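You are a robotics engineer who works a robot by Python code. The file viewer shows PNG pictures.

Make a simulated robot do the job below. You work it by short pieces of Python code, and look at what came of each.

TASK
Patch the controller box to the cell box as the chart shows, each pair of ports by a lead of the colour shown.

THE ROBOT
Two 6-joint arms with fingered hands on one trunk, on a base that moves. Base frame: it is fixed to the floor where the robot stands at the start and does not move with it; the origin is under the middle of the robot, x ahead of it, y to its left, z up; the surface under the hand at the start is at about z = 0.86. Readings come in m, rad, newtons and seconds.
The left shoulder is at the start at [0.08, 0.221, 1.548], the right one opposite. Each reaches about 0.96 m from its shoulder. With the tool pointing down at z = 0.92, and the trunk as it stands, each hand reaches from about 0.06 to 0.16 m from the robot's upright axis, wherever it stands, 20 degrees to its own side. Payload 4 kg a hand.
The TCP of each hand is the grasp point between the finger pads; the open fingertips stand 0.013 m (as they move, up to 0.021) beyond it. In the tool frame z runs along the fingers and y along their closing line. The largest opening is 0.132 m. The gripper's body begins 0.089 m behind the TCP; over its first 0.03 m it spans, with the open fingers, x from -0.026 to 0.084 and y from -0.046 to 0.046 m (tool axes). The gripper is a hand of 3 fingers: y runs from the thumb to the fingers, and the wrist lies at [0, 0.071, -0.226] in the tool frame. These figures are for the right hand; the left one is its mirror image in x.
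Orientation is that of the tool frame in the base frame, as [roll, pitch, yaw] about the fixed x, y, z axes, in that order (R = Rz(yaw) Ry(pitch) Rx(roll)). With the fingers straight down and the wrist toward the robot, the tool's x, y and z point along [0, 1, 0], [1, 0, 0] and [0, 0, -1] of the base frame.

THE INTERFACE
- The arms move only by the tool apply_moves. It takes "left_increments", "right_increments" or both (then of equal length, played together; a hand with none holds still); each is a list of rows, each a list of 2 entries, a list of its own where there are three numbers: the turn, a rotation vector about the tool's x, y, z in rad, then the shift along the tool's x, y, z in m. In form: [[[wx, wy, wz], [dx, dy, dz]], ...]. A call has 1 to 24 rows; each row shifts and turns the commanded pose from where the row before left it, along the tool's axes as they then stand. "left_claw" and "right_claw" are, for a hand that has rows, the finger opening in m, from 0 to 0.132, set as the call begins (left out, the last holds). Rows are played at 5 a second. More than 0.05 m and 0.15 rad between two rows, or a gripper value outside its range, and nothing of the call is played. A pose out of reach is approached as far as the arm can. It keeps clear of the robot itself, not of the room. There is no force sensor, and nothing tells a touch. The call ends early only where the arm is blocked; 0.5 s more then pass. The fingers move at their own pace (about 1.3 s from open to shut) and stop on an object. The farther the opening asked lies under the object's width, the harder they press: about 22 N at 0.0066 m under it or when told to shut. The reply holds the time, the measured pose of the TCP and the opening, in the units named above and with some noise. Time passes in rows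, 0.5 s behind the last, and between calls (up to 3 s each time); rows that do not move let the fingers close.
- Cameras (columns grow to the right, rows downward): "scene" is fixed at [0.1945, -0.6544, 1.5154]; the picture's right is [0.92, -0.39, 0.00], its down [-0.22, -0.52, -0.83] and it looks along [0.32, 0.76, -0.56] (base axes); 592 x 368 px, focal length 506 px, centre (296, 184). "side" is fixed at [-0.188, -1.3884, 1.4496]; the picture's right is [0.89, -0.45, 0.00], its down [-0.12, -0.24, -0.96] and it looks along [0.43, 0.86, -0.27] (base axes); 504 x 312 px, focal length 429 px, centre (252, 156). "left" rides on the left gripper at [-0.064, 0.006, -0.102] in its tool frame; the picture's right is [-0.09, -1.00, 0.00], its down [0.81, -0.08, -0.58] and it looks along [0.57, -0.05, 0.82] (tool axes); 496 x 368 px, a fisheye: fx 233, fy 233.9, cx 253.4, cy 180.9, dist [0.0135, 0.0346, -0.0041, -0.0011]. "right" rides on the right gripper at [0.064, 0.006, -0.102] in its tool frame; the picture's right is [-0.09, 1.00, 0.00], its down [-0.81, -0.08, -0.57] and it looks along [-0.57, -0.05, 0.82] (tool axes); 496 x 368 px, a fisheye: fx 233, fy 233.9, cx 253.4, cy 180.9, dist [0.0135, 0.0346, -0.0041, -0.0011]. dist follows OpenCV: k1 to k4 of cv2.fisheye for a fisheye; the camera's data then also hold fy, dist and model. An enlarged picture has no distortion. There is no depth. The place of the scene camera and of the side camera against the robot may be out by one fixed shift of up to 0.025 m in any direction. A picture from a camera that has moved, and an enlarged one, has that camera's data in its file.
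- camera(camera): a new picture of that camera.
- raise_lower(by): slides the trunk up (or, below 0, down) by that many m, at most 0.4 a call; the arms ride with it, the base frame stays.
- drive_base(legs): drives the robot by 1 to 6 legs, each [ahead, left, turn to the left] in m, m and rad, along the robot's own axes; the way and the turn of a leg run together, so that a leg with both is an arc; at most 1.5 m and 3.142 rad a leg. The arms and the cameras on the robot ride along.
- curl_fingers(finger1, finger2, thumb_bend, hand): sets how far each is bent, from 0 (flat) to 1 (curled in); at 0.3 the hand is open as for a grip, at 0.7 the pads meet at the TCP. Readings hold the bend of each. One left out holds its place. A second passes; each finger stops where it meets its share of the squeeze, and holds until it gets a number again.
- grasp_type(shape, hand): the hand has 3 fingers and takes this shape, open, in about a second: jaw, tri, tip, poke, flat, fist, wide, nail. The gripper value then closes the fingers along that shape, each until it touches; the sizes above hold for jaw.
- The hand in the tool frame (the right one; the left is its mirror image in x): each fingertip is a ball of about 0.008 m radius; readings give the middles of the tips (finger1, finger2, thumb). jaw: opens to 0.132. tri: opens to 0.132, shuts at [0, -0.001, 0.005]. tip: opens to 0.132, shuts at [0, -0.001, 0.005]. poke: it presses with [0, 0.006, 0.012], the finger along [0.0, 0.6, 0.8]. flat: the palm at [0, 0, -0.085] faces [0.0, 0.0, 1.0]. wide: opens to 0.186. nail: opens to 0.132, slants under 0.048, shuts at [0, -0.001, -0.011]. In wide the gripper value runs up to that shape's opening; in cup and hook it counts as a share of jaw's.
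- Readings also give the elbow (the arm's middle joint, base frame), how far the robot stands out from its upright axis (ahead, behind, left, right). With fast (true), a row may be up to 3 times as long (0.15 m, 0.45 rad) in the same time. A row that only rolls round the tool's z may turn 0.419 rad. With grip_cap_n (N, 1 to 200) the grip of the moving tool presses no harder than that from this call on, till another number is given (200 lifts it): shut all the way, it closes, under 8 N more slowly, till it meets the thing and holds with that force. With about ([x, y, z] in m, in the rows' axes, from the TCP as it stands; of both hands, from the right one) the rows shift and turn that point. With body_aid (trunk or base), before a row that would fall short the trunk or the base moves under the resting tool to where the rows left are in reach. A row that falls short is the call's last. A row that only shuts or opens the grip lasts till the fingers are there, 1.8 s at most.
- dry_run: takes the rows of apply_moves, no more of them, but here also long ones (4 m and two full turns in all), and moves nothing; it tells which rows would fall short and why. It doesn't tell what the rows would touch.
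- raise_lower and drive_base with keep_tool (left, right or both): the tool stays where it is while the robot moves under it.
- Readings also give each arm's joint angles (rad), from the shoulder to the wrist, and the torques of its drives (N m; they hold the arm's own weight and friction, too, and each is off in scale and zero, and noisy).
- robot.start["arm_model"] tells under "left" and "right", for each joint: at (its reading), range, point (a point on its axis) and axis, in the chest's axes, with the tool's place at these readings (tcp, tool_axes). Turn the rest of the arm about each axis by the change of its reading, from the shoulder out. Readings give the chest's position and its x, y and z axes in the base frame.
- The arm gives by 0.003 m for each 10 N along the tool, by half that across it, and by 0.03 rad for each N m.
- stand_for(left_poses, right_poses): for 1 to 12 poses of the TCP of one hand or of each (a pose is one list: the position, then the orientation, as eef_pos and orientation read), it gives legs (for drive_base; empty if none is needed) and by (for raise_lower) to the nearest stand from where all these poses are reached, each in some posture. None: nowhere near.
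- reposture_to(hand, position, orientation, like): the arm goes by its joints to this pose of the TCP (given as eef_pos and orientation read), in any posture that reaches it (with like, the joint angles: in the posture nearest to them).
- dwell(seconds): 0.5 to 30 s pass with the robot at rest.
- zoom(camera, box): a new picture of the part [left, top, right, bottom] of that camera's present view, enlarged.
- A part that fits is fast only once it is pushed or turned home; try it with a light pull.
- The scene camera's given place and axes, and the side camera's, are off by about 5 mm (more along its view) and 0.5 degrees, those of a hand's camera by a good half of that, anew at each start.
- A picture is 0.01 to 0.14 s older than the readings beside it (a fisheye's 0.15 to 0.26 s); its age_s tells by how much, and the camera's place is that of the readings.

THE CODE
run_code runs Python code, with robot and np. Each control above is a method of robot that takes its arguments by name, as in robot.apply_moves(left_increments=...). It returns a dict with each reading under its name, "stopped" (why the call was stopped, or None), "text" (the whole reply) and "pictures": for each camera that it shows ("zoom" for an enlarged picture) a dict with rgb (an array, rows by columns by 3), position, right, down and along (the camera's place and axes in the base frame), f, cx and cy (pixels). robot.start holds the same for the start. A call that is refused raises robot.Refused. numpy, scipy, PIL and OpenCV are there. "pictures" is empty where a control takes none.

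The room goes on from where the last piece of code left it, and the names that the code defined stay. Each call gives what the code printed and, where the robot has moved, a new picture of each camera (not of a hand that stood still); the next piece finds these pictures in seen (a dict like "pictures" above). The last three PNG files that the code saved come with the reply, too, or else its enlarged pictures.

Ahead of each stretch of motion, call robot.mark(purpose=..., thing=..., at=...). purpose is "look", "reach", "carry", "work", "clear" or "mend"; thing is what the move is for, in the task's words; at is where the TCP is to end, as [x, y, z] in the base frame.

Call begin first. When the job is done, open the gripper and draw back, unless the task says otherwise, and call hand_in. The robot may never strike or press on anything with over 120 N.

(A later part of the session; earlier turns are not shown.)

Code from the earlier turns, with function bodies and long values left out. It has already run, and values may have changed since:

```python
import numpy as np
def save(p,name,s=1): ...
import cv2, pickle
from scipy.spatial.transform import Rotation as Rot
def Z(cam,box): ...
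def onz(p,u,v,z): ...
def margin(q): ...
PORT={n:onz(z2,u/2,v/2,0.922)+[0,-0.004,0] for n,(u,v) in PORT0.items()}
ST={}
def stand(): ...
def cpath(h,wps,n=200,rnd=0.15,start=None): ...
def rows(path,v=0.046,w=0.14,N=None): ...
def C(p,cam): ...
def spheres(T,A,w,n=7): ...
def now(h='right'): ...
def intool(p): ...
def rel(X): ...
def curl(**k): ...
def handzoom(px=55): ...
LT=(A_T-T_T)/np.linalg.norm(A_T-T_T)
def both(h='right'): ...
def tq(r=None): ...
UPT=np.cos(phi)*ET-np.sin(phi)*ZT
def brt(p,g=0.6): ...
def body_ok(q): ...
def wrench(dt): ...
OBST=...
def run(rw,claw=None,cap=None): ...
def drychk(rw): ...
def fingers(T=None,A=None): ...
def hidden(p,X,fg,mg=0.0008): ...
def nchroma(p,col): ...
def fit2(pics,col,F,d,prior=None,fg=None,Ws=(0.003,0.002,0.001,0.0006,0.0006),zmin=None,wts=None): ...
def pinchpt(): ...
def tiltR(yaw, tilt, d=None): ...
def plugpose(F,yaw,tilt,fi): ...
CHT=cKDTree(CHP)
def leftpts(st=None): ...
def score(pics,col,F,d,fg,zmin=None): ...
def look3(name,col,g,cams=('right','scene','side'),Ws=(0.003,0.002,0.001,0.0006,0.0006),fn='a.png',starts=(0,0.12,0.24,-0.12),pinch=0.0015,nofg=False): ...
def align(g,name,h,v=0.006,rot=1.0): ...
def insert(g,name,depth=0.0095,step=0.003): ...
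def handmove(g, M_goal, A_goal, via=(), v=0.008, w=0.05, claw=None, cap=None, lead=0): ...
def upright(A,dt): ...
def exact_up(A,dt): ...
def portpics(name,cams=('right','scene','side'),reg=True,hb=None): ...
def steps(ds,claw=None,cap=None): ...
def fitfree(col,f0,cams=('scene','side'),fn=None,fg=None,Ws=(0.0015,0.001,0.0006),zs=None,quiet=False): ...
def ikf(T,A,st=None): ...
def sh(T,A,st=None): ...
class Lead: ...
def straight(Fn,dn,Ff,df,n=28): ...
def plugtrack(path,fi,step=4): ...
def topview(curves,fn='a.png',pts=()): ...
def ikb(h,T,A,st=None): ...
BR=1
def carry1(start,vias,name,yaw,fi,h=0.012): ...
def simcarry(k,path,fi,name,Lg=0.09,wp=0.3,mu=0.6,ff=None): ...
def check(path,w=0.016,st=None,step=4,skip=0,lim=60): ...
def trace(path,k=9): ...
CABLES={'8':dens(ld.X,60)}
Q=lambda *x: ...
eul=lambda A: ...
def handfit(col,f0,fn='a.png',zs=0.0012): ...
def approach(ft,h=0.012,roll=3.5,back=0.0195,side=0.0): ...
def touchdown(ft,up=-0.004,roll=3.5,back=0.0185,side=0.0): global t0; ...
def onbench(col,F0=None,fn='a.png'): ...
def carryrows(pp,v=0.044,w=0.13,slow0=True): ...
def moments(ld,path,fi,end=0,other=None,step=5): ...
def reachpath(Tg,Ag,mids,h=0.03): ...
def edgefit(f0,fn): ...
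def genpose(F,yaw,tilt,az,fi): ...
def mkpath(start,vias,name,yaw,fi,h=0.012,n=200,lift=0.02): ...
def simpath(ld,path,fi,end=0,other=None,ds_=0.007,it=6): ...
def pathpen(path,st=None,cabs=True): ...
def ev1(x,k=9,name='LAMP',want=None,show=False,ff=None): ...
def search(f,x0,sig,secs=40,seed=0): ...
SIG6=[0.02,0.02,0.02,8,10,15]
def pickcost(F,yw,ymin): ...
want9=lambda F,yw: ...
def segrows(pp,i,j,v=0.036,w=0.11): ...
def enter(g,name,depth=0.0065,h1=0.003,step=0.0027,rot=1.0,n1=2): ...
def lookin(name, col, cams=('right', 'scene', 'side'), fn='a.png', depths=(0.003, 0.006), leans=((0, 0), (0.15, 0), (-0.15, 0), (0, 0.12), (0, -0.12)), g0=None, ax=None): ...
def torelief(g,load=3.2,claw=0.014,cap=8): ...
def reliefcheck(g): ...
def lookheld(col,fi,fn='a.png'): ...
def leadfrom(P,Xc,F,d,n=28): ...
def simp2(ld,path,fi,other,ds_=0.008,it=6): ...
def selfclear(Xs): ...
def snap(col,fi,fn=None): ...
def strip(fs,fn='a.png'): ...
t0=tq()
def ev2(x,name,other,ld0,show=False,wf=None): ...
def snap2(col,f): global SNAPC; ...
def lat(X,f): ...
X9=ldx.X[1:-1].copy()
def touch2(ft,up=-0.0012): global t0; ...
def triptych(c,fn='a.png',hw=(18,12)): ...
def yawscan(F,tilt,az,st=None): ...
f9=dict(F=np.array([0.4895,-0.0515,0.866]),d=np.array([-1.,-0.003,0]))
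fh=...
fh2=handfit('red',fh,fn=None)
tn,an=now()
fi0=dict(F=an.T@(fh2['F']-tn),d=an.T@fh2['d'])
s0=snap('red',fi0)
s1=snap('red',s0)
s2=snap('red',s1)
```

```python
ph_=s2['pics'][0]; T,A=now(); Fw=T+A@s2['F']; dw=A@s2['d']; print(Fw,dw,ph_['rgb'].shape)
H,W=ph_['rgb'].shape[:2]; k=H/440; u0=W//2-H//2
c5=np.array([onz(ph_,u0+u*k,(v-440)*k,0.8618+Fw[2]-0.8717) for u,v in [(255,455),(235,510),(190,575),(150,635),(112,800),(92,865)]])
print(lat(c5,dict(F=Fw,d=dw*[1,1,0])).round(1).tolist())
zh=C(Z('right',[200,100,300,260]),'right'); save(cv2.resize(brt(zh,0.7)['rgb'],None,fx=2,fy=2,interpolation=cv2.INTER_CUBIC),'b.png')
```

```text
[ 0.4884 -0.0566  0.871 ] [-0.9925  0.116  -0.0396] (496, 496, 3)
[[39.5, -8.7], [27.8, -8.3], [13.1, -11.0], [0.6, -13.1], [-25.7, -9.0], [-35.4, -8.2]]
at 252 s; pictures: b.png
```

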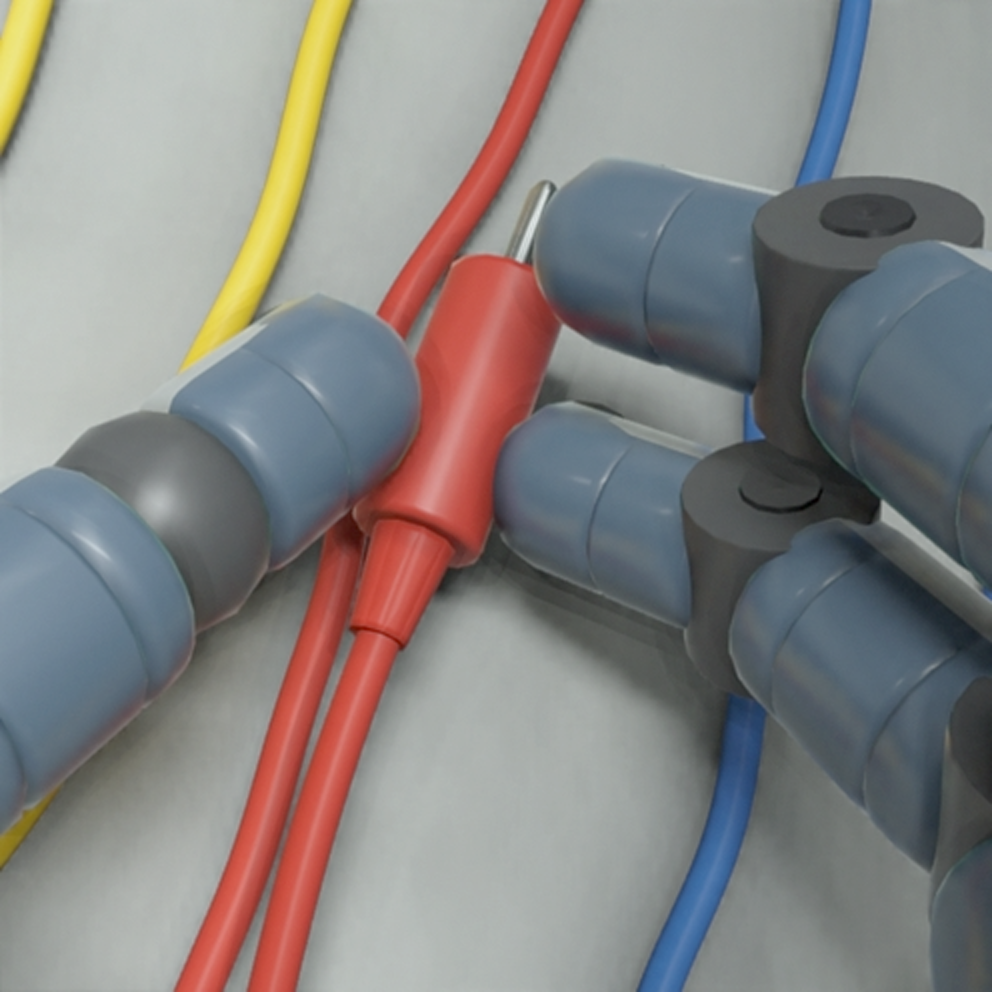

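```python
zt=0.8618+Fw[2]-0.8717
c4=np.array([onz(zh,u/2,v/2,zt) for u,v in [(853,10),(835,110),(812,178),(752,420),(742,710),(725,820),(690,900),(660,980)]]); print(c4.round(4))
Mw=Fw-0.019*dw; yb=np.interp(Mw[0],c4[:,0],c4[:,1]); print(Mw,yb)
dy=(yb-Mw[1])*1e3
T,A=both(); Rz_=Rot.from_rotvec([0,0,np.radians(4)]).as_matrix(); Mt=A.T@(Mw-now()[0])
A2=Rz_@A; M0=T+A@Mt
wps=[(M0+[0,dy*1e-3*0.4,0.003]-A@Mt,A),(M0+[0,dy*1e-3,0.001]-A2@Mt,A2)]
path=cpath('right',wps,start=(T,A)); print(check(path,0.008))
rw=rows(path,0.012,0.05); print(len(rw))
if drychk(rw):
    run(rw); s3=snap2('red',s2); strip([s2,s3])
```

```text
[[ 0.4273 -0.0199  0.8611]
 [ 0.4435 -0.0205  0.8611]
 [ 0.4545 -0.0222  0.8611]
 [ 0.4884 -0.025   0.8611]
 [ 0.5208 -0.0213  0.8611]
 [ 0.5322 -0.0214  0.8611]
 [ 0.5406 -0.0238  0.8611]
 [ 0.5484 -0.0256  0.8611]]
[ 0.5072 -0.0588  0.8718] -0.022882231363372273
margin (0.09, 52, 5) body 0.38 dq 0.08 rows 1 qend [-0.19  0.75  0.53  2.54  1.9   0.91] {'table': (8, 'A0', 8), 'face': (43, 'wrist', 196), 'cab9': (33, 'wrist', 199)}
5
t 253.8 hand F [18.54  2.62 -1.87] lat/up [11.3  6.3] [(19, 25)] | world F [485.6 -20.9 873.1] pitch 1.9 yaw 178.9 [(22, 43), (19, 38)] [0.66, 0.69, 0.7] [[-0.8, 11.7, -0.8], [2.1, -13.1, 0.2]]
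at 254 s; pictures: scene, right, side, a.png
```

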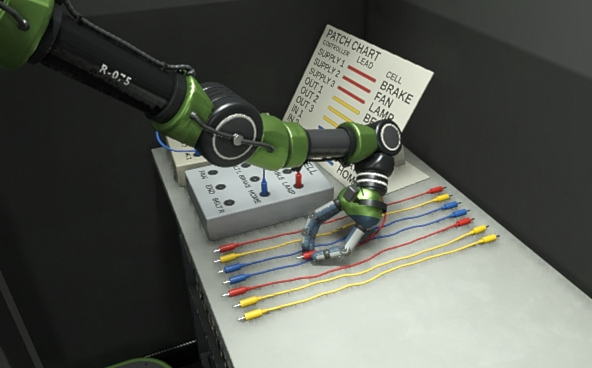

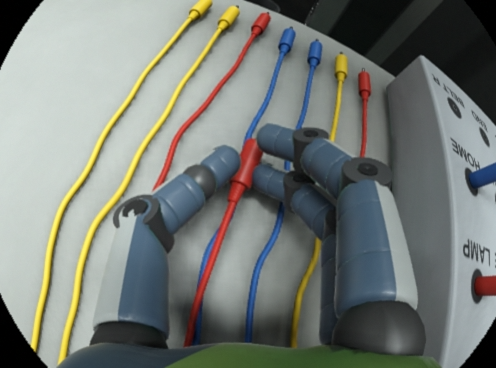

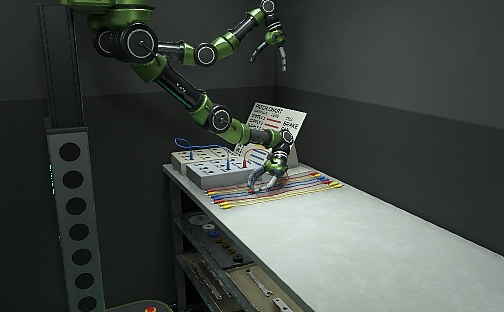

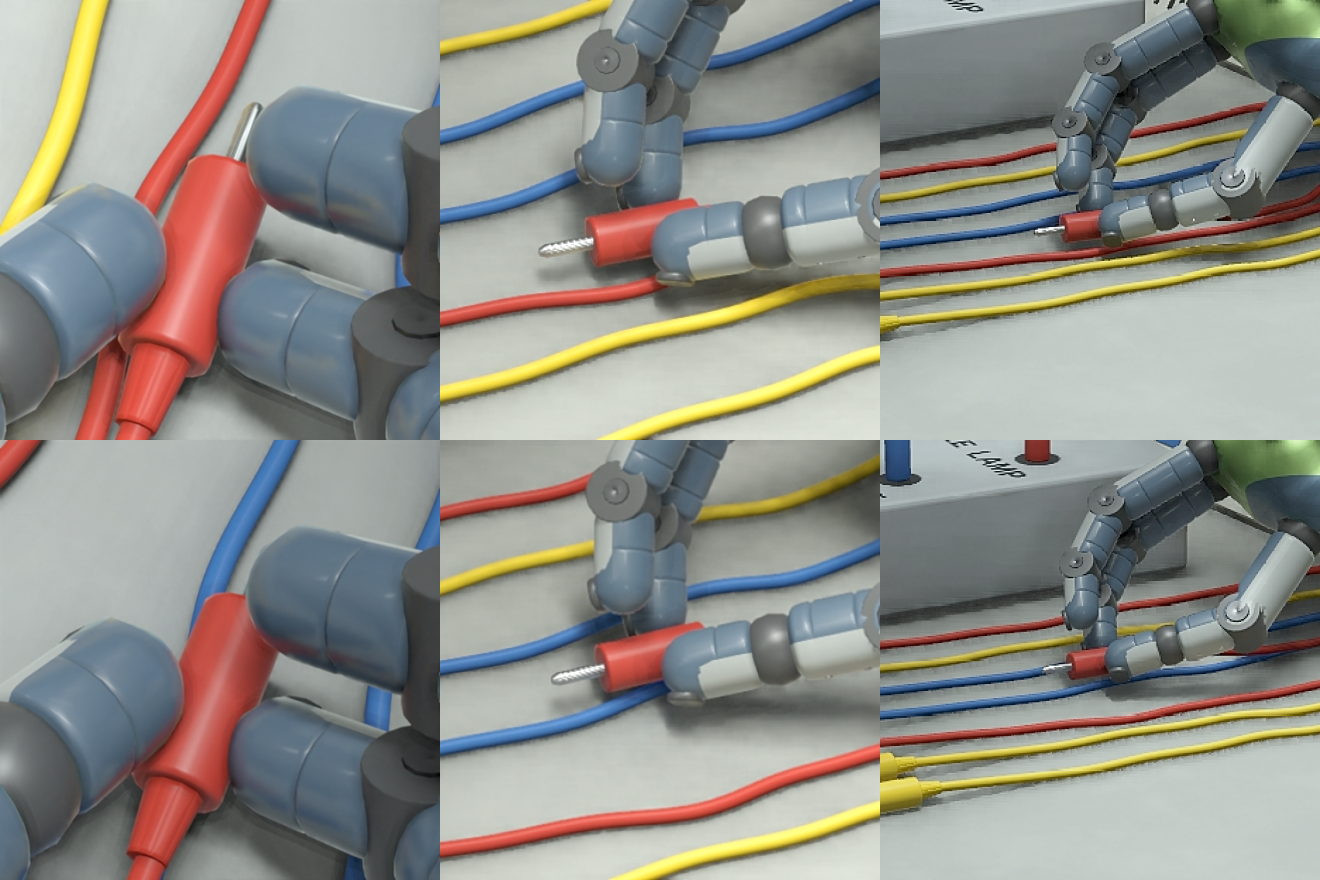

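```python
T,A=now(); Fw=T+A@s3['F']; dw=A@s3['d']; print(Fw,dw)
zh=C(Z('right',[200,100,300,260]),'right'); save(cv2.resize(brt(zh,0.7)['rgb'],None,fx=2,fy=2,interpolation=cv2.INTER_CUBIC),'b.png')
ph_=s3['pics'][0]; zt=0.8618+Fw[2]-0.8728
cc=np.array([onz(ph_,u0+u*k,(v-440)*k,zt) for u,v in [(280,448),(242,520),(213,580),(200,615)]]); print(lat(cc,dict(F=Fw,d=dw*[1,1,0])).round(1).tolist())
```

```text
[ 0.4883 -0.0195  0.8722] [-0.9955  0.078  -0.053 ]
[[42.6, -8.6], [25.9, -9.5], [13.2, -9.8], [6.4, -9.5]]
at 254 s; pictures: b.png
```

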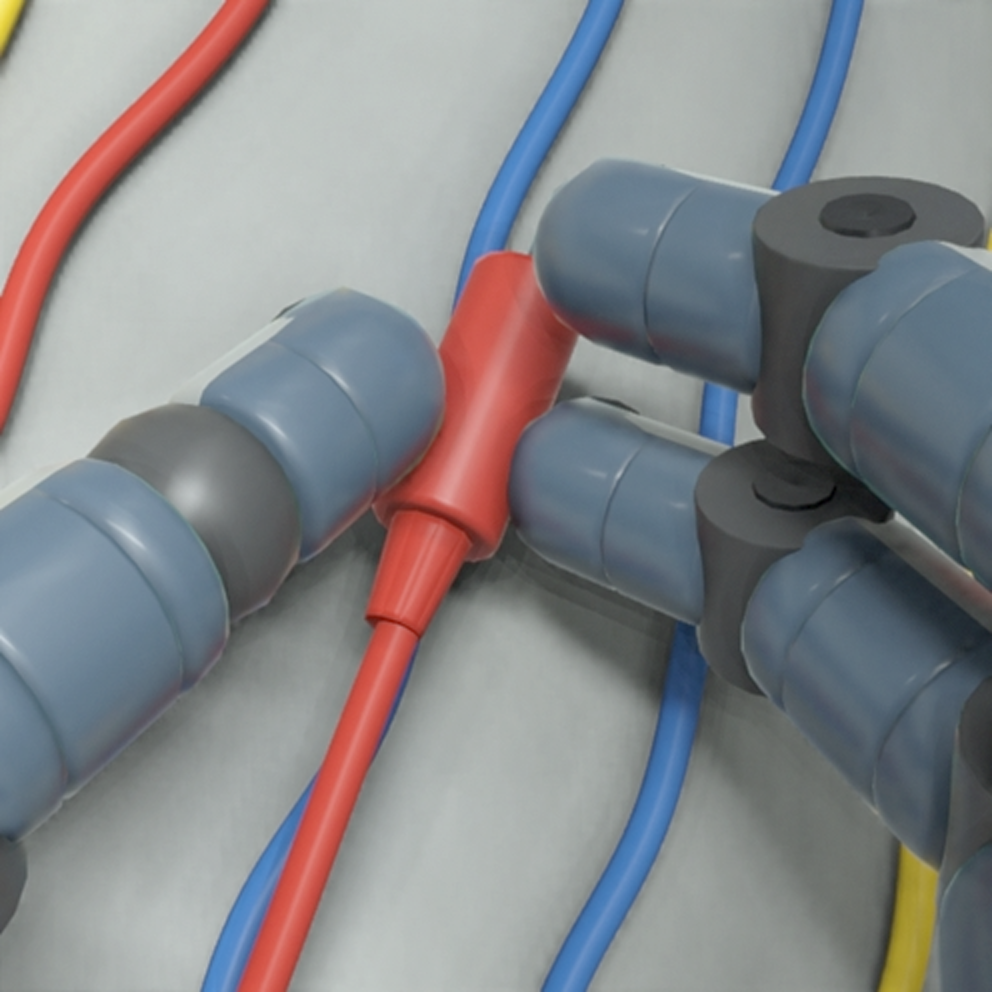

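```python
cc=np.array([onz(zh,u/2,v/2,zt) for u,v in [(603,10),(545,115),(497,215),(472,280),(400,670),(372,740),(310,815),(262,885)]]); L_=lat(cc,dict(F=Fw,d=dw*[1,1,0])); print(L_.round(1).tolist())
e=np.interp(-20,L_[::-1,0],L_[::-1,1]); print('err',e)
t0=tq()
steps([(0,e*0.7,-0.5),(0,e*0.3,-2.5),(0,0,-3),(0,0,-2.5),(0,0,-2)])
print('force',wrench(tq()-t0),ST['right_eef_pos'])
s4=snap('red',s3); strip([s3,s4])
```

```text
[[46.6, -4.0], [28.8, -5.3], [13.6, -5.7], [4.7, -5.3], [-38.3, 3.5], [-45.6, 3.5], [-54.2, 0.8], [-61.5, -0.7]]
err -0.2736778289961741
force [-1.8145 -0.7159 11.7371] [0.5084, -0.0221, 0.8768]
t 255.6 hand F [18.51  2.1  -0.14] lat/up [7.8 3. ] [(23, 29)] | world F [488.3 -22.  867.7] pitch 1.7 yaw -178.6 [(23, 41), (13, 37)] [0.66, 0.69, 0.67] [[-0.1, 12.1, -0.6], [-0.6, -13.9, 0.4]]
at 256 s; pictures: scene, right, side, a.png
```

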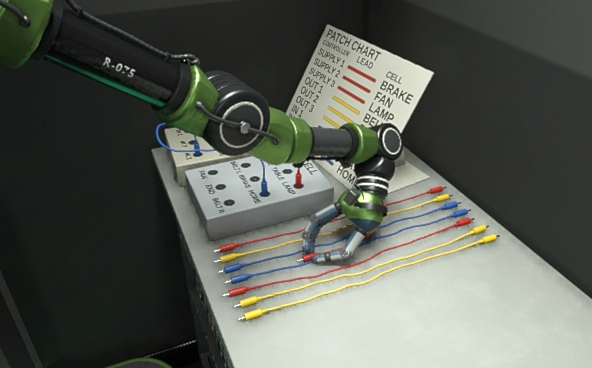

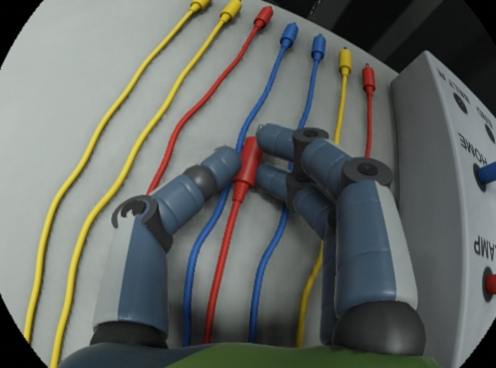

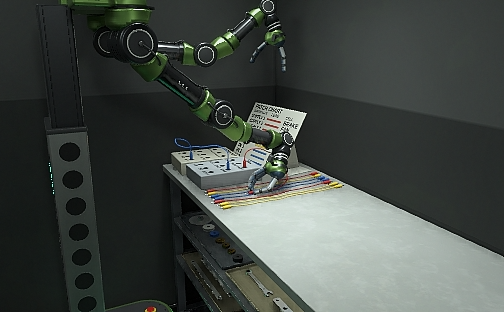

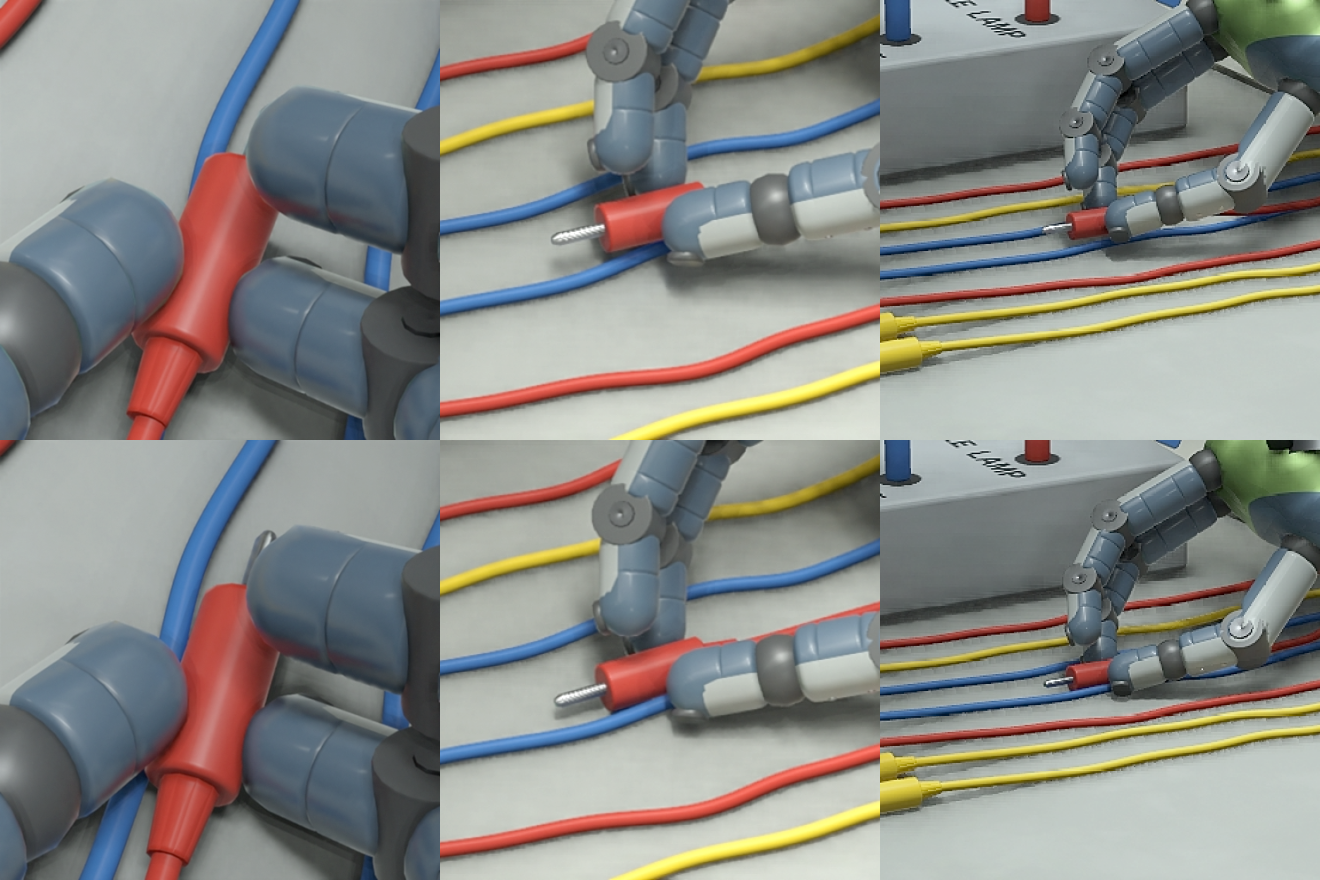

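```python
robot.mark(purpose='carry',thing='second plug of the red lead to SUPPLY 3',at=[0.53,0.33,0.97])
steps([(0,0,3),(-0.5,0,3),(-1,0,4),(-1.5,0,4)])
s5=snap2('red',s4); strip([s3,s5])
```

```text
t 257.5 hand F [18.97  1.86 -1.21] lat/up [8.5 6.6] [(23, 28)] | world F [482.1 -22.5 878.4] pitch 4.5 yaw -175.0 [(18, 42), (24, 38)] [0.66, 0.69, 0.69] [[-0.1, 12.1, -0.6], [0.2, -12.3, 0.6]]
at 258 s; pictures: scene, right, side, a.png
```

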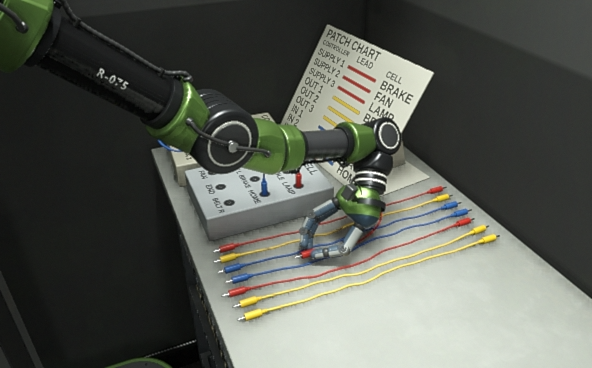

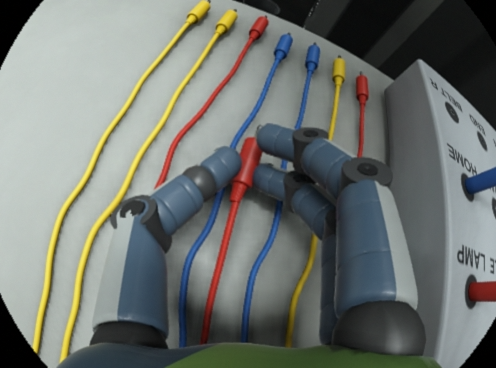

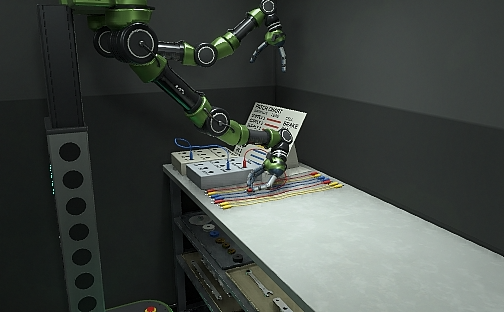

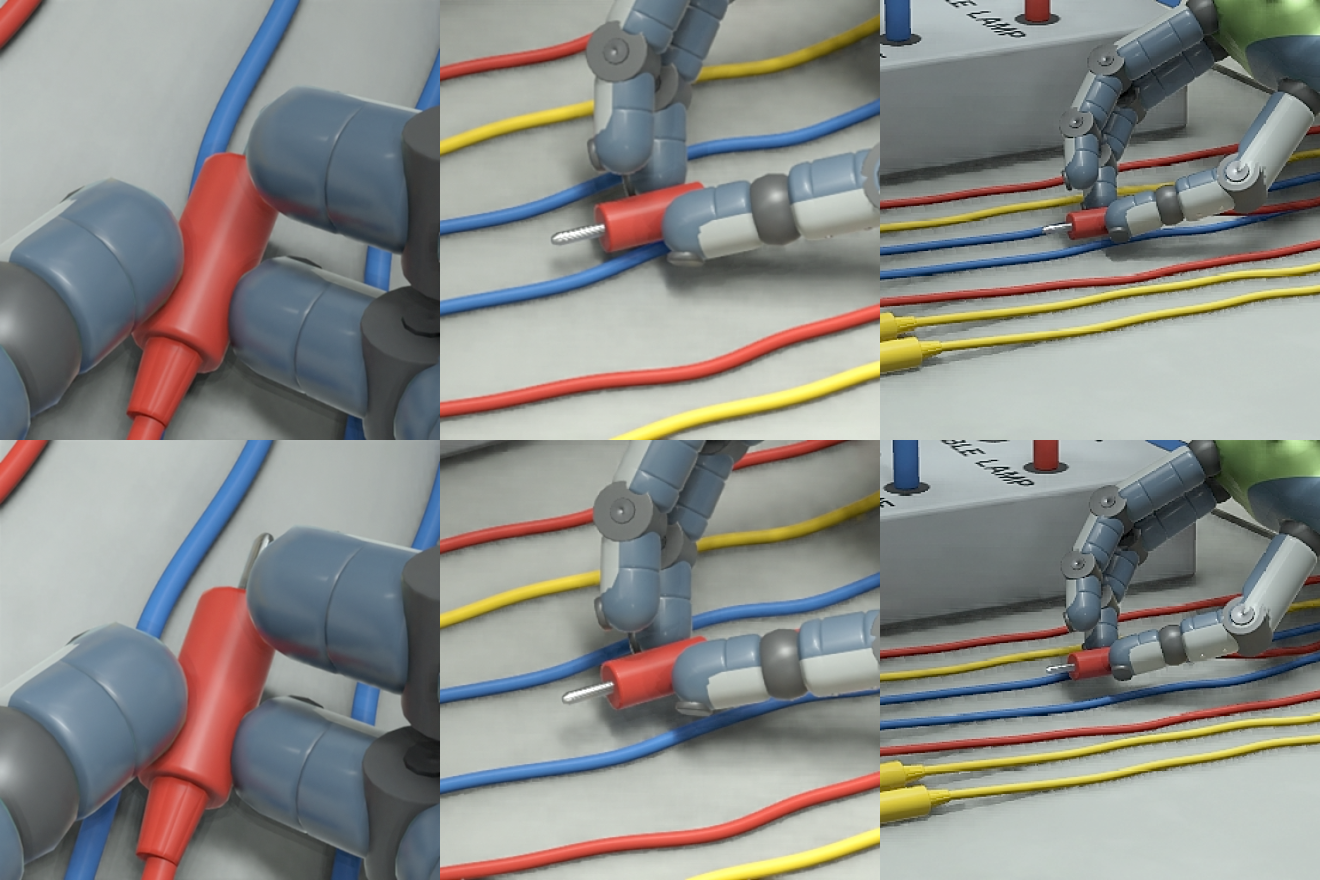

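```python
CABLES.pop('9',None)
start=both(); t,a=start; fi=dict(F=s5['F'],d=s5['d'])
ld0=leadfrom(PORT['LAMP'],X9[2:-3],t+a@fi['F'],a@fi['d'])
def pathpen(path,st=None,cabs=True):
    pen=0; st_=stand() if st is None else st
    for i,(t,a) in enumerate(path):
        q=ikb('right',t,a,st_)
        if q is None: pen+=20; continue
        pen+=max(0,(0.07 if i>3 else 0.02)-margin(q))*100+max(0,0.05-body_ok(q))*200+max(0,0.3-q[5]*BR)*50
        if 1<i<len(path)-3:
            P,R,N=spheres(t,a,0.01,3)
            for k in('cell','ctrl','table'):
                lo,hi=OBST[k]; c=(np.linalg.norm(np.maximum(np.maximum(np.array(lo)-P,P-hi),0),axis=1)-R).min(); pen+=max(0,(0.045 if k!='table' else 0.012)-c)*200
            pen+=max(0,0.03-(CHT.query(P)[0]-R).min())*200
            tip=t+a@(fi['F']+0.0135*fi['d']); pen+=max(0,0.872-tip[2])*300
            if cabs and CABLES:
                X=np.concatenate(list(CABLES.values())); pen+=max(0,0.01-(np.linalg.norm(P[:,None]-X[None],axis=2).min(1)-R).min())*60+max(0,0.015-np.linalg.norm(X-tip,axis=1).min())*200
    return pen
xs=[]
for x0 in (np.r_[0.45,-0.03,0.895,15,45,5, 0.47,0.03,0.99,30,15,0, 0.50,0.19,1.02,35,5,-10, 40], np.r_[0.42,-0.02,0.90,15,55,0, 0.42,0.05,0.99,30,35,10, 0.47,0.22,1.02,40,25,-10, 45]):
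    x=search(lambda x:ev2(x,'SUPPLY 3','LAMP',ld0),x0,np.array(SIG6*3+[4]),secs=130,seed=len(xs)); xs.append(x); print(x[:-1].reshape(-1,6).round(2),x[-1])
    Xs=ev2(x,'SUPPLY 3','LAMP',ld0,True); topview([(X,(255-8*i,0,8*i)) for i,X in list(enumerate(Xs))[::2]]+[(CABLES['8'],(0,0,255))],'ab'[len(xs)-1]+'.png')
```

```text
evals 606 cost 19.3
[[  0.47  -0.07   0.88  20.93  54.53   1.9 ]
 [  0.43   0.07   1.04  27.07  15.73 -33.61]
 [  0.58   0.23   1.02  26.65  -1.57 -27.42]] 49.61228481830565
cost 19.3 pen 0.0 touch 0.2 land 0.0 rows 19 
 Mp [ 9. 13. 15. 15. 16. 16. 16. 17. 17. 15. 12.  7.  2. -2. -5. -8. -9. -6. -3.  2. 12. 15. 13. 12. 12.] 
 My [ -0.   2.   1.  -0.  -2.  -3.  -4.  -7. -10. -14. -17. -19. -19. -18. -17. -14. -10.  -7.  -5.  -6.  -9.  -9. -11. -11. -11.] 
 clear [29. 31. 31. 31. 31. 30. 30. 29. 27. 25. 22. 19. 15. 10.  5.  2.  2.  8. 15. 22. 24. 25. 23. 22. 22.] 
 self [ 99. 100. 100. 101. 101. 101. 102. 102. 102. 102. 102. 101. 101. 100. 100.  73.  59.  67.  92. 100. 100.  99. 100. 101. 101.] 
 mid [0.675 0.248 0.99 ]
evals 664 cost 19.4
[[  0.41  -0.07   0.88  42.52  59.4   21.69]
 [  0.43   0.03   1.03  31.6   25.54  18.55]
 [  0.5    0.14   1.05  32.89  11.31 -46.5 ]] 47.412353213531695
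cost 19.4 pen 0.0 touch 0.0 land 0.0 rows 19 
 Mp [ 9. 13. 13. 15. 15. 16. 16. 16. 17. 17. 17. 14.  9.  5.  2. -1. -4. -5. -5. -3.  1. 13. 14. 13. 12.] 
 My [ -0.   2.  -1.  -2.  -3.  -5.  -7.  -8. -10. -12. -15. -17. -19. -18. -17. -17. -15. -12.  -8.  -5.  -4.  -9. -10. -11. -11.] 
 clear [29. 30. 30. 30. 29. 29. 28. 27. 26. 26. 24. 22. 19. 18. 15. 12. 10.  8. 10. 15. 23. 24. 24. 23. 23.] 
 self [ 99. 100. 101. 101. 102. 102. 103. 103. 103. 104. 104. 104. 103. 102. 101. 101.  79.  73.  83. 101. 101. 100. 100. 100. 101.] 
 mid [0.675 0.248 0.99 ]
at 258 s; pictures: a.png, b.png
```

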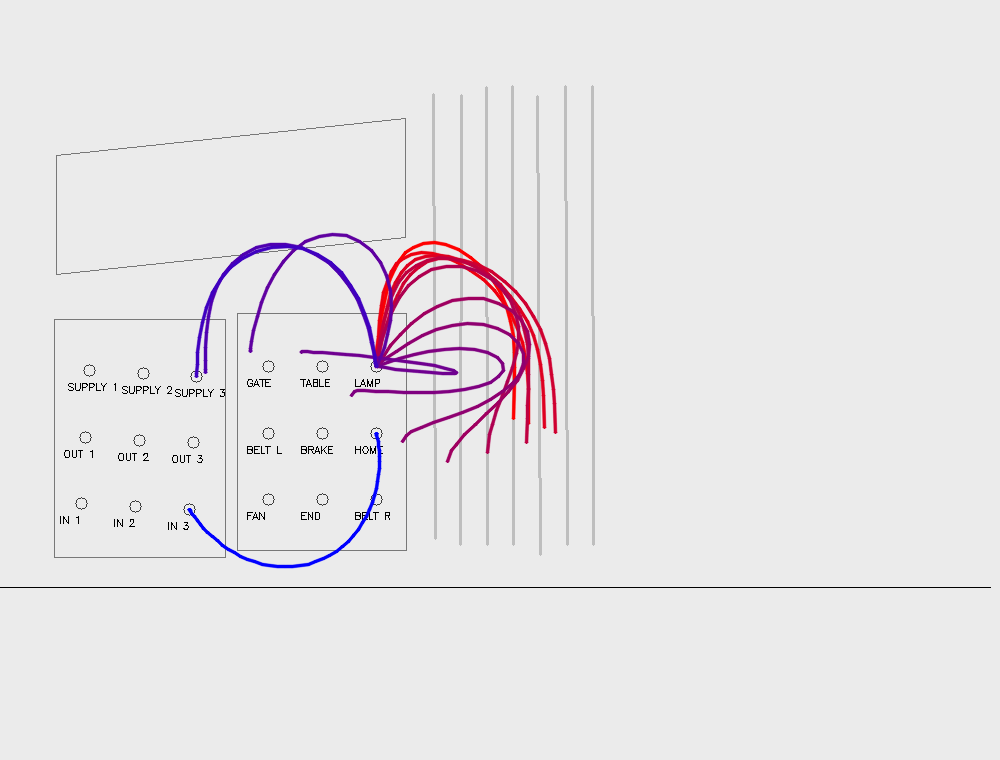

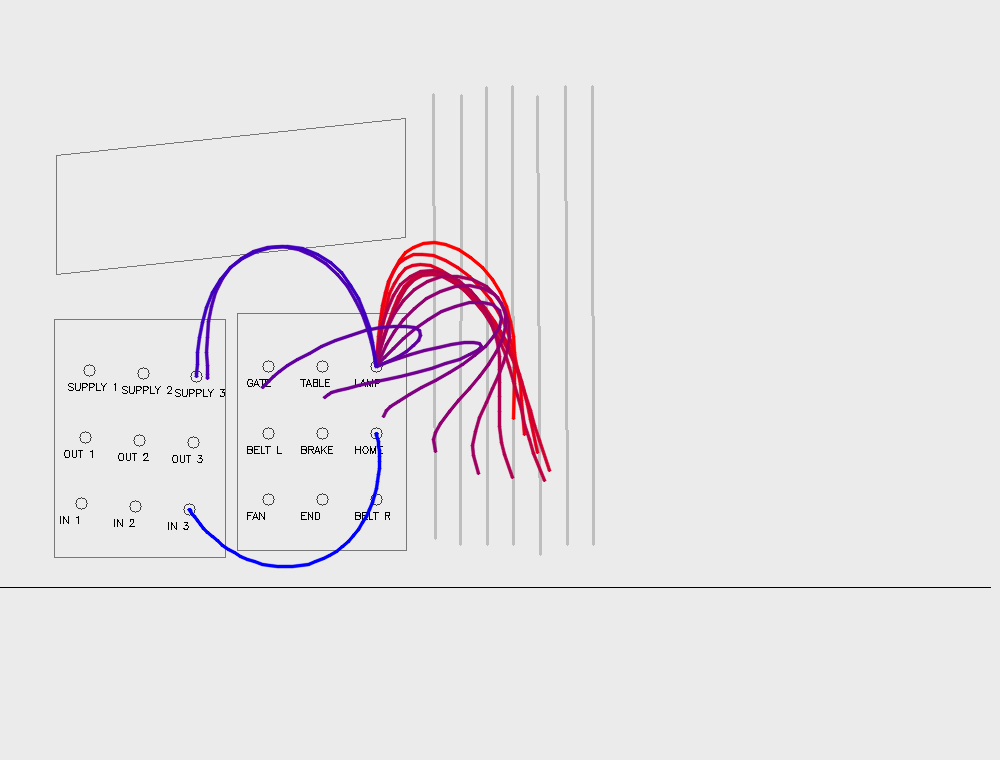

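```python
x=xs[1]; pp=mkpath(start,x[:-1].reshape(-1,6),'SUPPLY 3',x[-1],fi,lift=0.008); print(check(pp,0.01))
print([(i,(pp[i][0]+pp[i][1]@fi['F']).round(3).tolist()) for i in range(0,200,12)])
def hsnap(col,f):
    robot.camera(camera='right'); ph=handzoom(50); pt=intool(ph); m,L=pinchpt()
    def prior(F,d):
        e=m-F; e-=d*(e@d); return e/0.003
    f1=fit2([pt],col,f['F'],f['d'],prior,fingers(),(0.004,0.003,0.002,0.001,0.0006,0.0006)); e=m-f1['F']; off=(e-f1['d']*(e@f1['d']))@np.c_[LT,UPT]*1e3
    print('t',ST['time'],'F',rel(f1['F']).round(1),'lat/up',np.degrees([f1['d']@LT,f1['d']@UPT]).round(1),'off',off.round(1),f1['inl'],ST['right_bend'],rel(ST['right_fingertips'])[1:].round(1).tolist())
    f1['pics']=[ph]; return f1
def hstrip(fs,fn='a.png'):
    ims=[]
    for f in fs:
        im=brt(f['pics'][0],0.7)['rgb'].copy()
        for v in range(0,496,62): im[v,::4]=255; im[::4,v]=255
        ims.append(im)
    save(np.hstack(ims),fn)
H0=hsnap('red',s5); HS=[H0]
rw=segrows(pp,0,62); print(len(rw))
if drychk(rw):
    run(rw); HS.append(hsnap('red',HS[-1])); hstrip(HS[-3:])
```

```text
margin (0.02, 8, 5) body 0.13 dq 0.15 rows 20 qend [-0.85  0.17  1.74  2.34  1.11  1.34] {'cell': (34, 'B0', 199), 'ctrl': (23, 'B0', 199), 'table': (13, 'A0', 0), 'face': (45, 'wrist', 0), 'cab8': (6, 'fore', 199)}
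[(0, [0.485, -0.02, 0.877]), (12, [0.473, -0.029, 0.884]), (24, [0.459, -0.038, 0.884]), (36, [0.445, -0.048, 0.884]), (48, [0.432, -0.057, 0.884]), (60, [0.418, -0.066, 0.884]), (72, [0.416, -0.051, 0.909]), (84, [0.419, -0.025, 0.944]), (96, [0.422, 0.001, 0.981]), (108, [0.425, 0.026, 1.017]), (120, [0.446, 0.062, 1.033]), (132, [0.474, 0.102, 1.041]), (144, [0.5, 0.143, 1.047]), (156, [0.508, 0.19, 1.03]), (168, [0.516, 0.238, 1.012]), (180, [0.524, 0.286, 0.995]), (192, [0.532, 0.331, 0.976])]
t 257.5 F [19.   1.9 -1.2] lat/up [8.5 6.6] off [0.8 3.4] [(23, 28)] [0.66, 0.69, 0.69] [[-0.1, 12.1, -0.6], [0.2, -12.3, 0.6]]
9
t 260.4 F [18.7  0.9 -0.9] lat/up [6.  5.6] off [0.9 2.7] [(23, 30)] [0.66, 0.69, 0.69] [[-0.1, 12.1, -0.6], [0.2, -12.3, 0.6]]
at 260 s; pictures: scene, right, side, a.png
```

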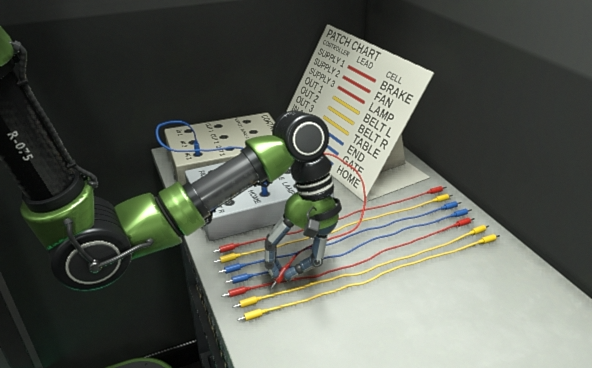

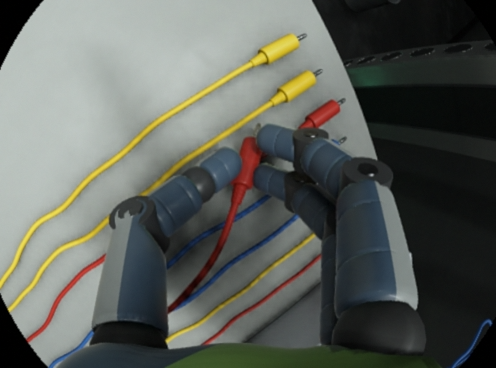

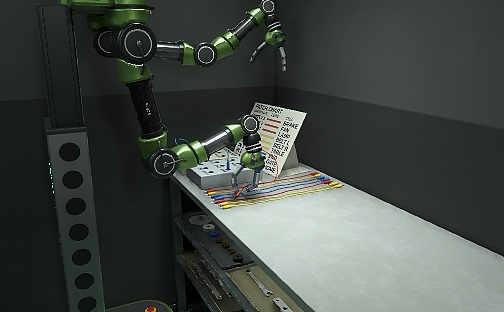

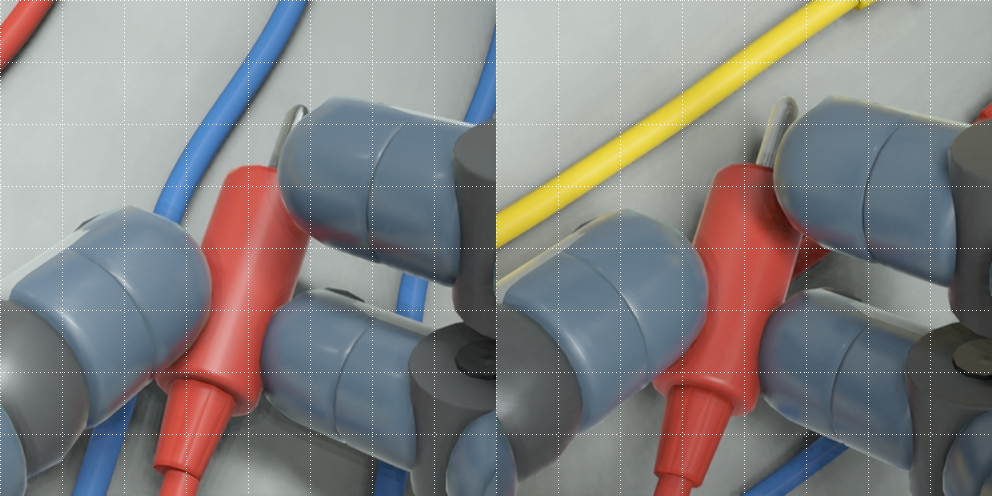

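```python
rw=rows(pp[62:81],0.02,0.08); print(len(rw))
if drychk(rw):
    run(rw); HS.append(hsnap('red',HS[-1])); hstrip(HS[-3:])
```

```text
5
t 261.9 F [18.7  1.  -0.9] lat/up [6.3 5.4] off [1.  2.6] [(22, 33)] [0.66, 0.69, 0.69] [[-0.1, 12.1, -0.6], [0.2, -12.3, 0.6]]
at 262 s; pictures: scene, right, side, a.png
```

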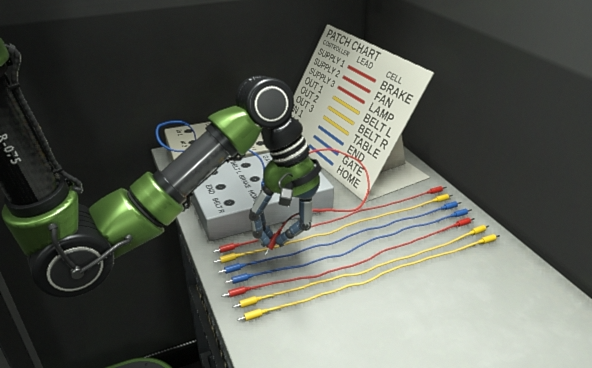

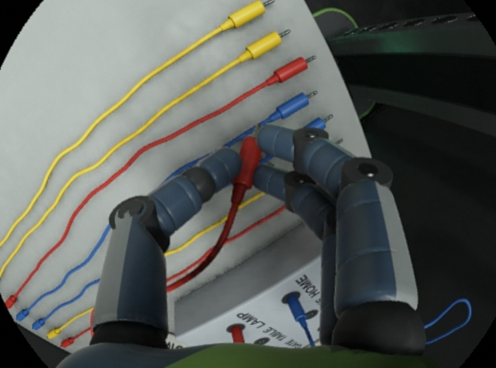

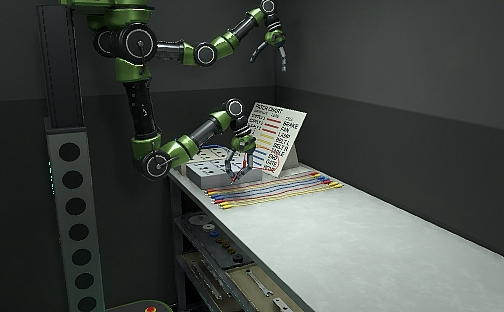

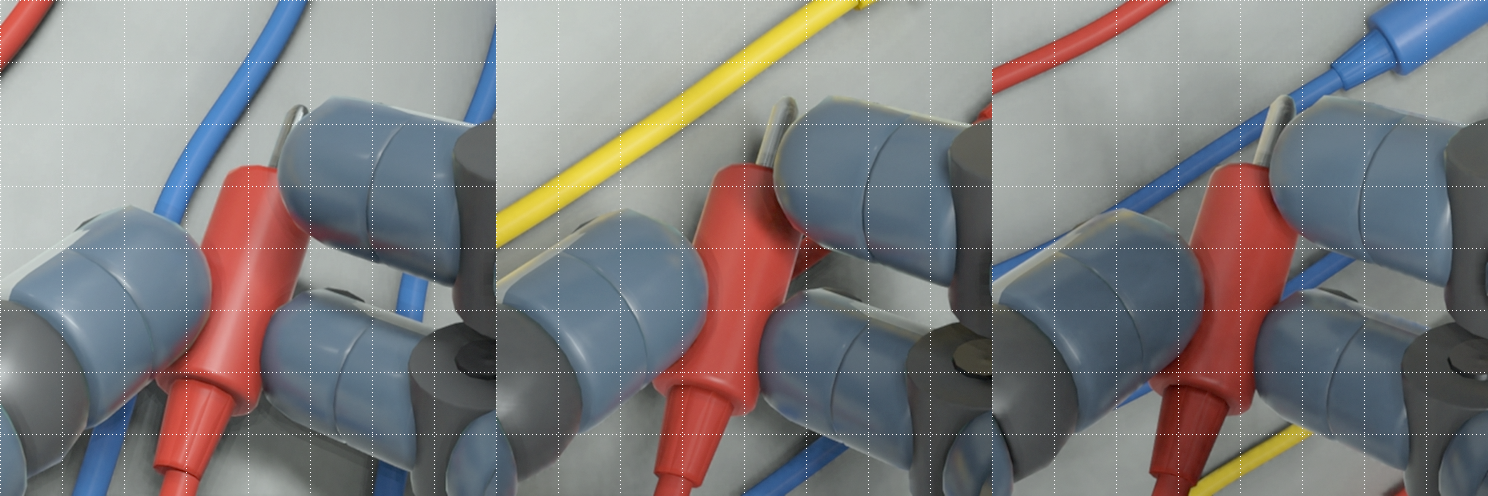

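```python
rw=rows(pp[80:99],0.02,0.08); print(len(rw))
if drychk(rw):
    run(rw); HS.append(hsnap('red',HS[-1])); hstrip(HS[-3:])
```

```text
5
t 263.4 F [18.9  1.1 -1.1] lat/up [6.3 5.9] off [0.9 3. ] [(21, 32)] [0.66, 0.69, 0.69] [[-0.1, 12.1, -0.6], [0.2, -12.3, 0.6]]
at 263 s; pictures: scene, right, side, a.png
```

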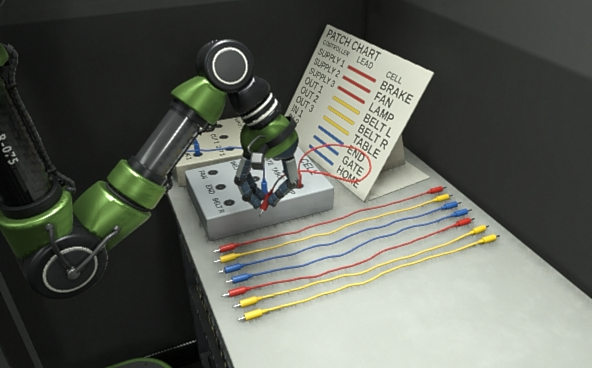

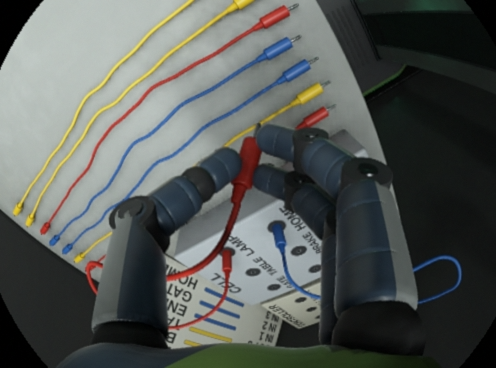

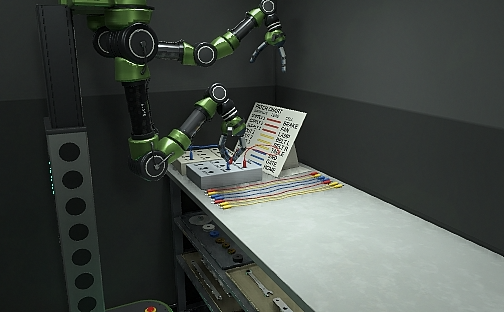

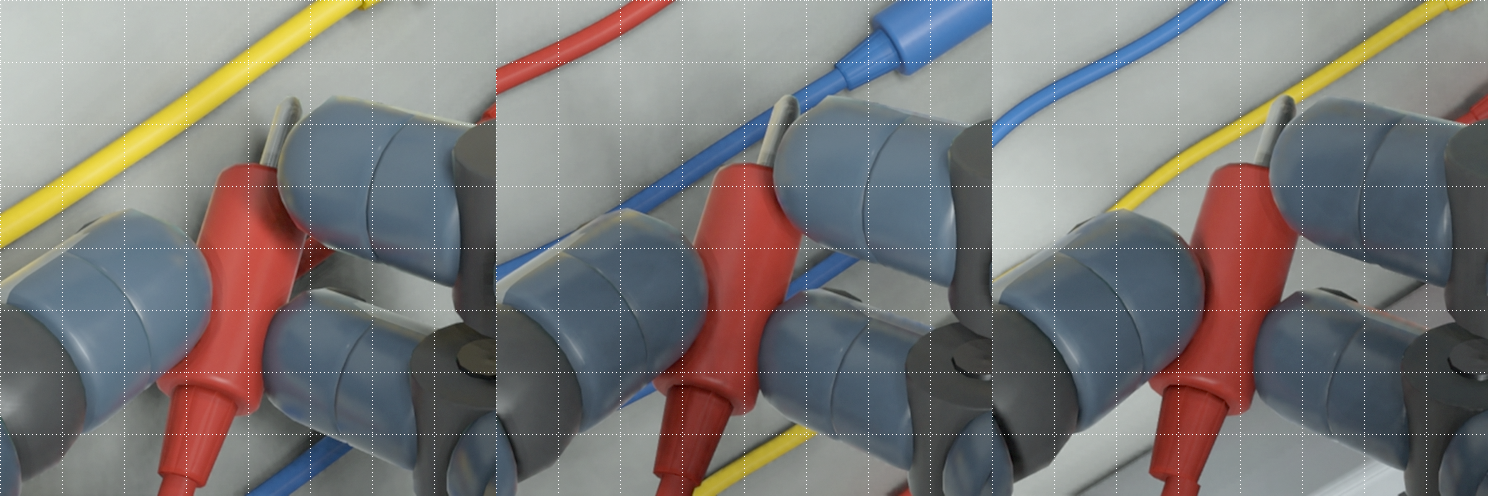

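```python
rw=rows(pp[98:140],0.022,0.08); print(len(rw))
if drychk(rw):
    run(rw); HS.append(hsnap('red',HS[-1])); hstrip(HS[-3:])
```

```text
9
t 265.7 F [19.8  0.9 -1.5] lat/up [ 4.5 13.3] off [0.5 5.8] [(26, 31)] [0.66, 0.69, 0.68] [[-0.1, 12.1, -0.6], [0.2, -12.3, 0.6]]
at 267 s; pictures: scene, right, side, a.png
```

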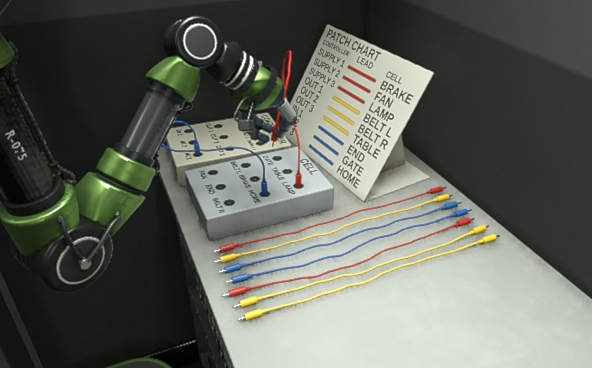

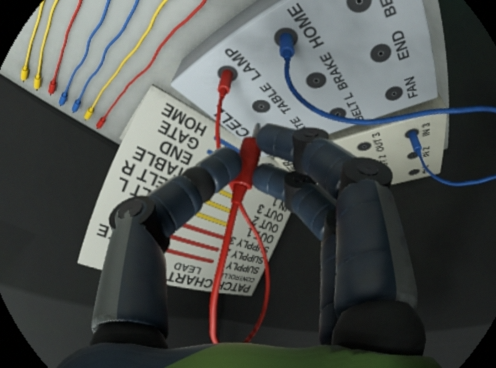

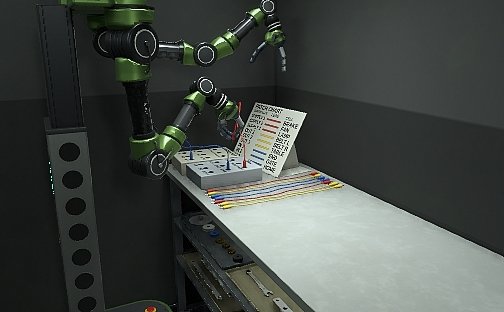

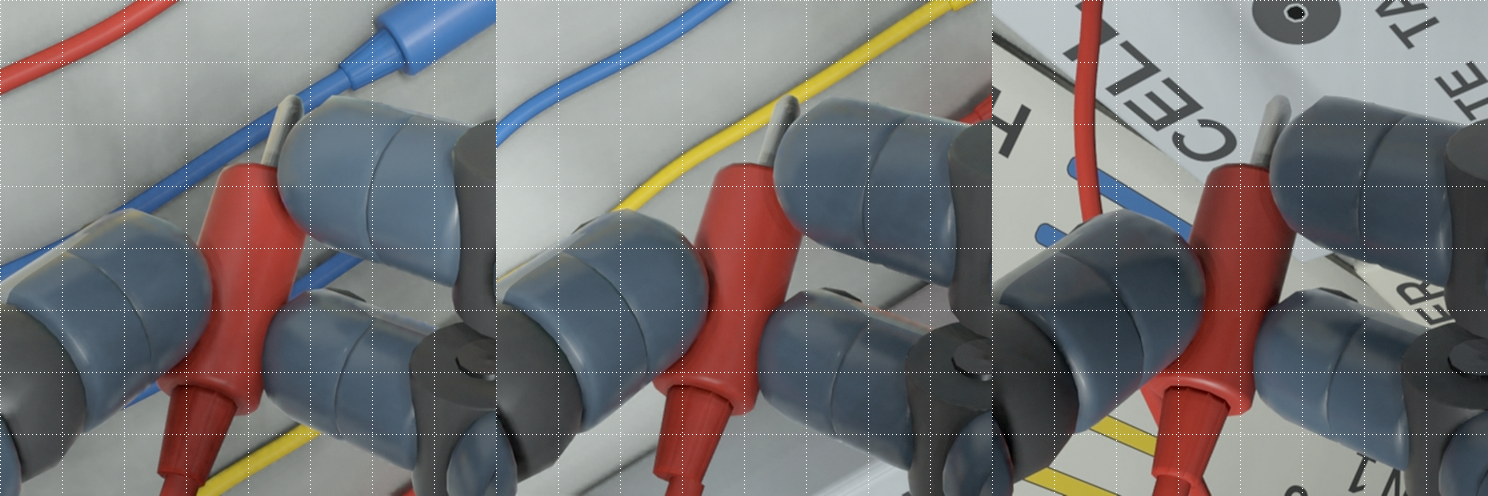

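```python
Ts=np.array([t for t,_ in pp[139:]]); s=np.cumsum(np.linalg.norm(np.diff(Ts,axis=0),axis=1))
rw=rows(pp[139:],np.interp(s[-1]-s,[0,0.03,0.08],[0.013,0.02,0.026]),0.08); print(len(rw))
if drychk(rw):
    run(rw); HS.append(hsnap('red',HS[3])); hstrip(HS[-3:],'b.png')
    g=look3('SUPPLY 3','red',HS[3])
```

```text
13
t 269.8 F [19.6  0.4 -1.4] lat/up [ 3.6 10.9] off [0.7 5. ] [(24, 32)] [0.66, 0.69, 0.68] [[-0.1, 12.1, -0.6], [0.2, -12.3, 0.6]]
right 5 discs [ 0.5 -1.4 -1.5  1.4  0.9  1.4] rms 0.7
scores [np.float32(78.5), np.float32(78.5), np.float32(78.5), np.float32(78.5)]
SUPPLY 3 tip-port [-2.33 -3.17 10.05] lean deg [ 0.1 -7. ] [(19, 30), (28, 43), (29, 36)] sd [0.07 0.12 0.07] | in hand [19.38  0.46 -0.69] [ 3.9 11.7] pinch over face 18.8 off [0.7 4.5] hand-read [-0.7 -1.  -1. ]
at 270 s; pictures: scene, right, side, b.png, a.png
```

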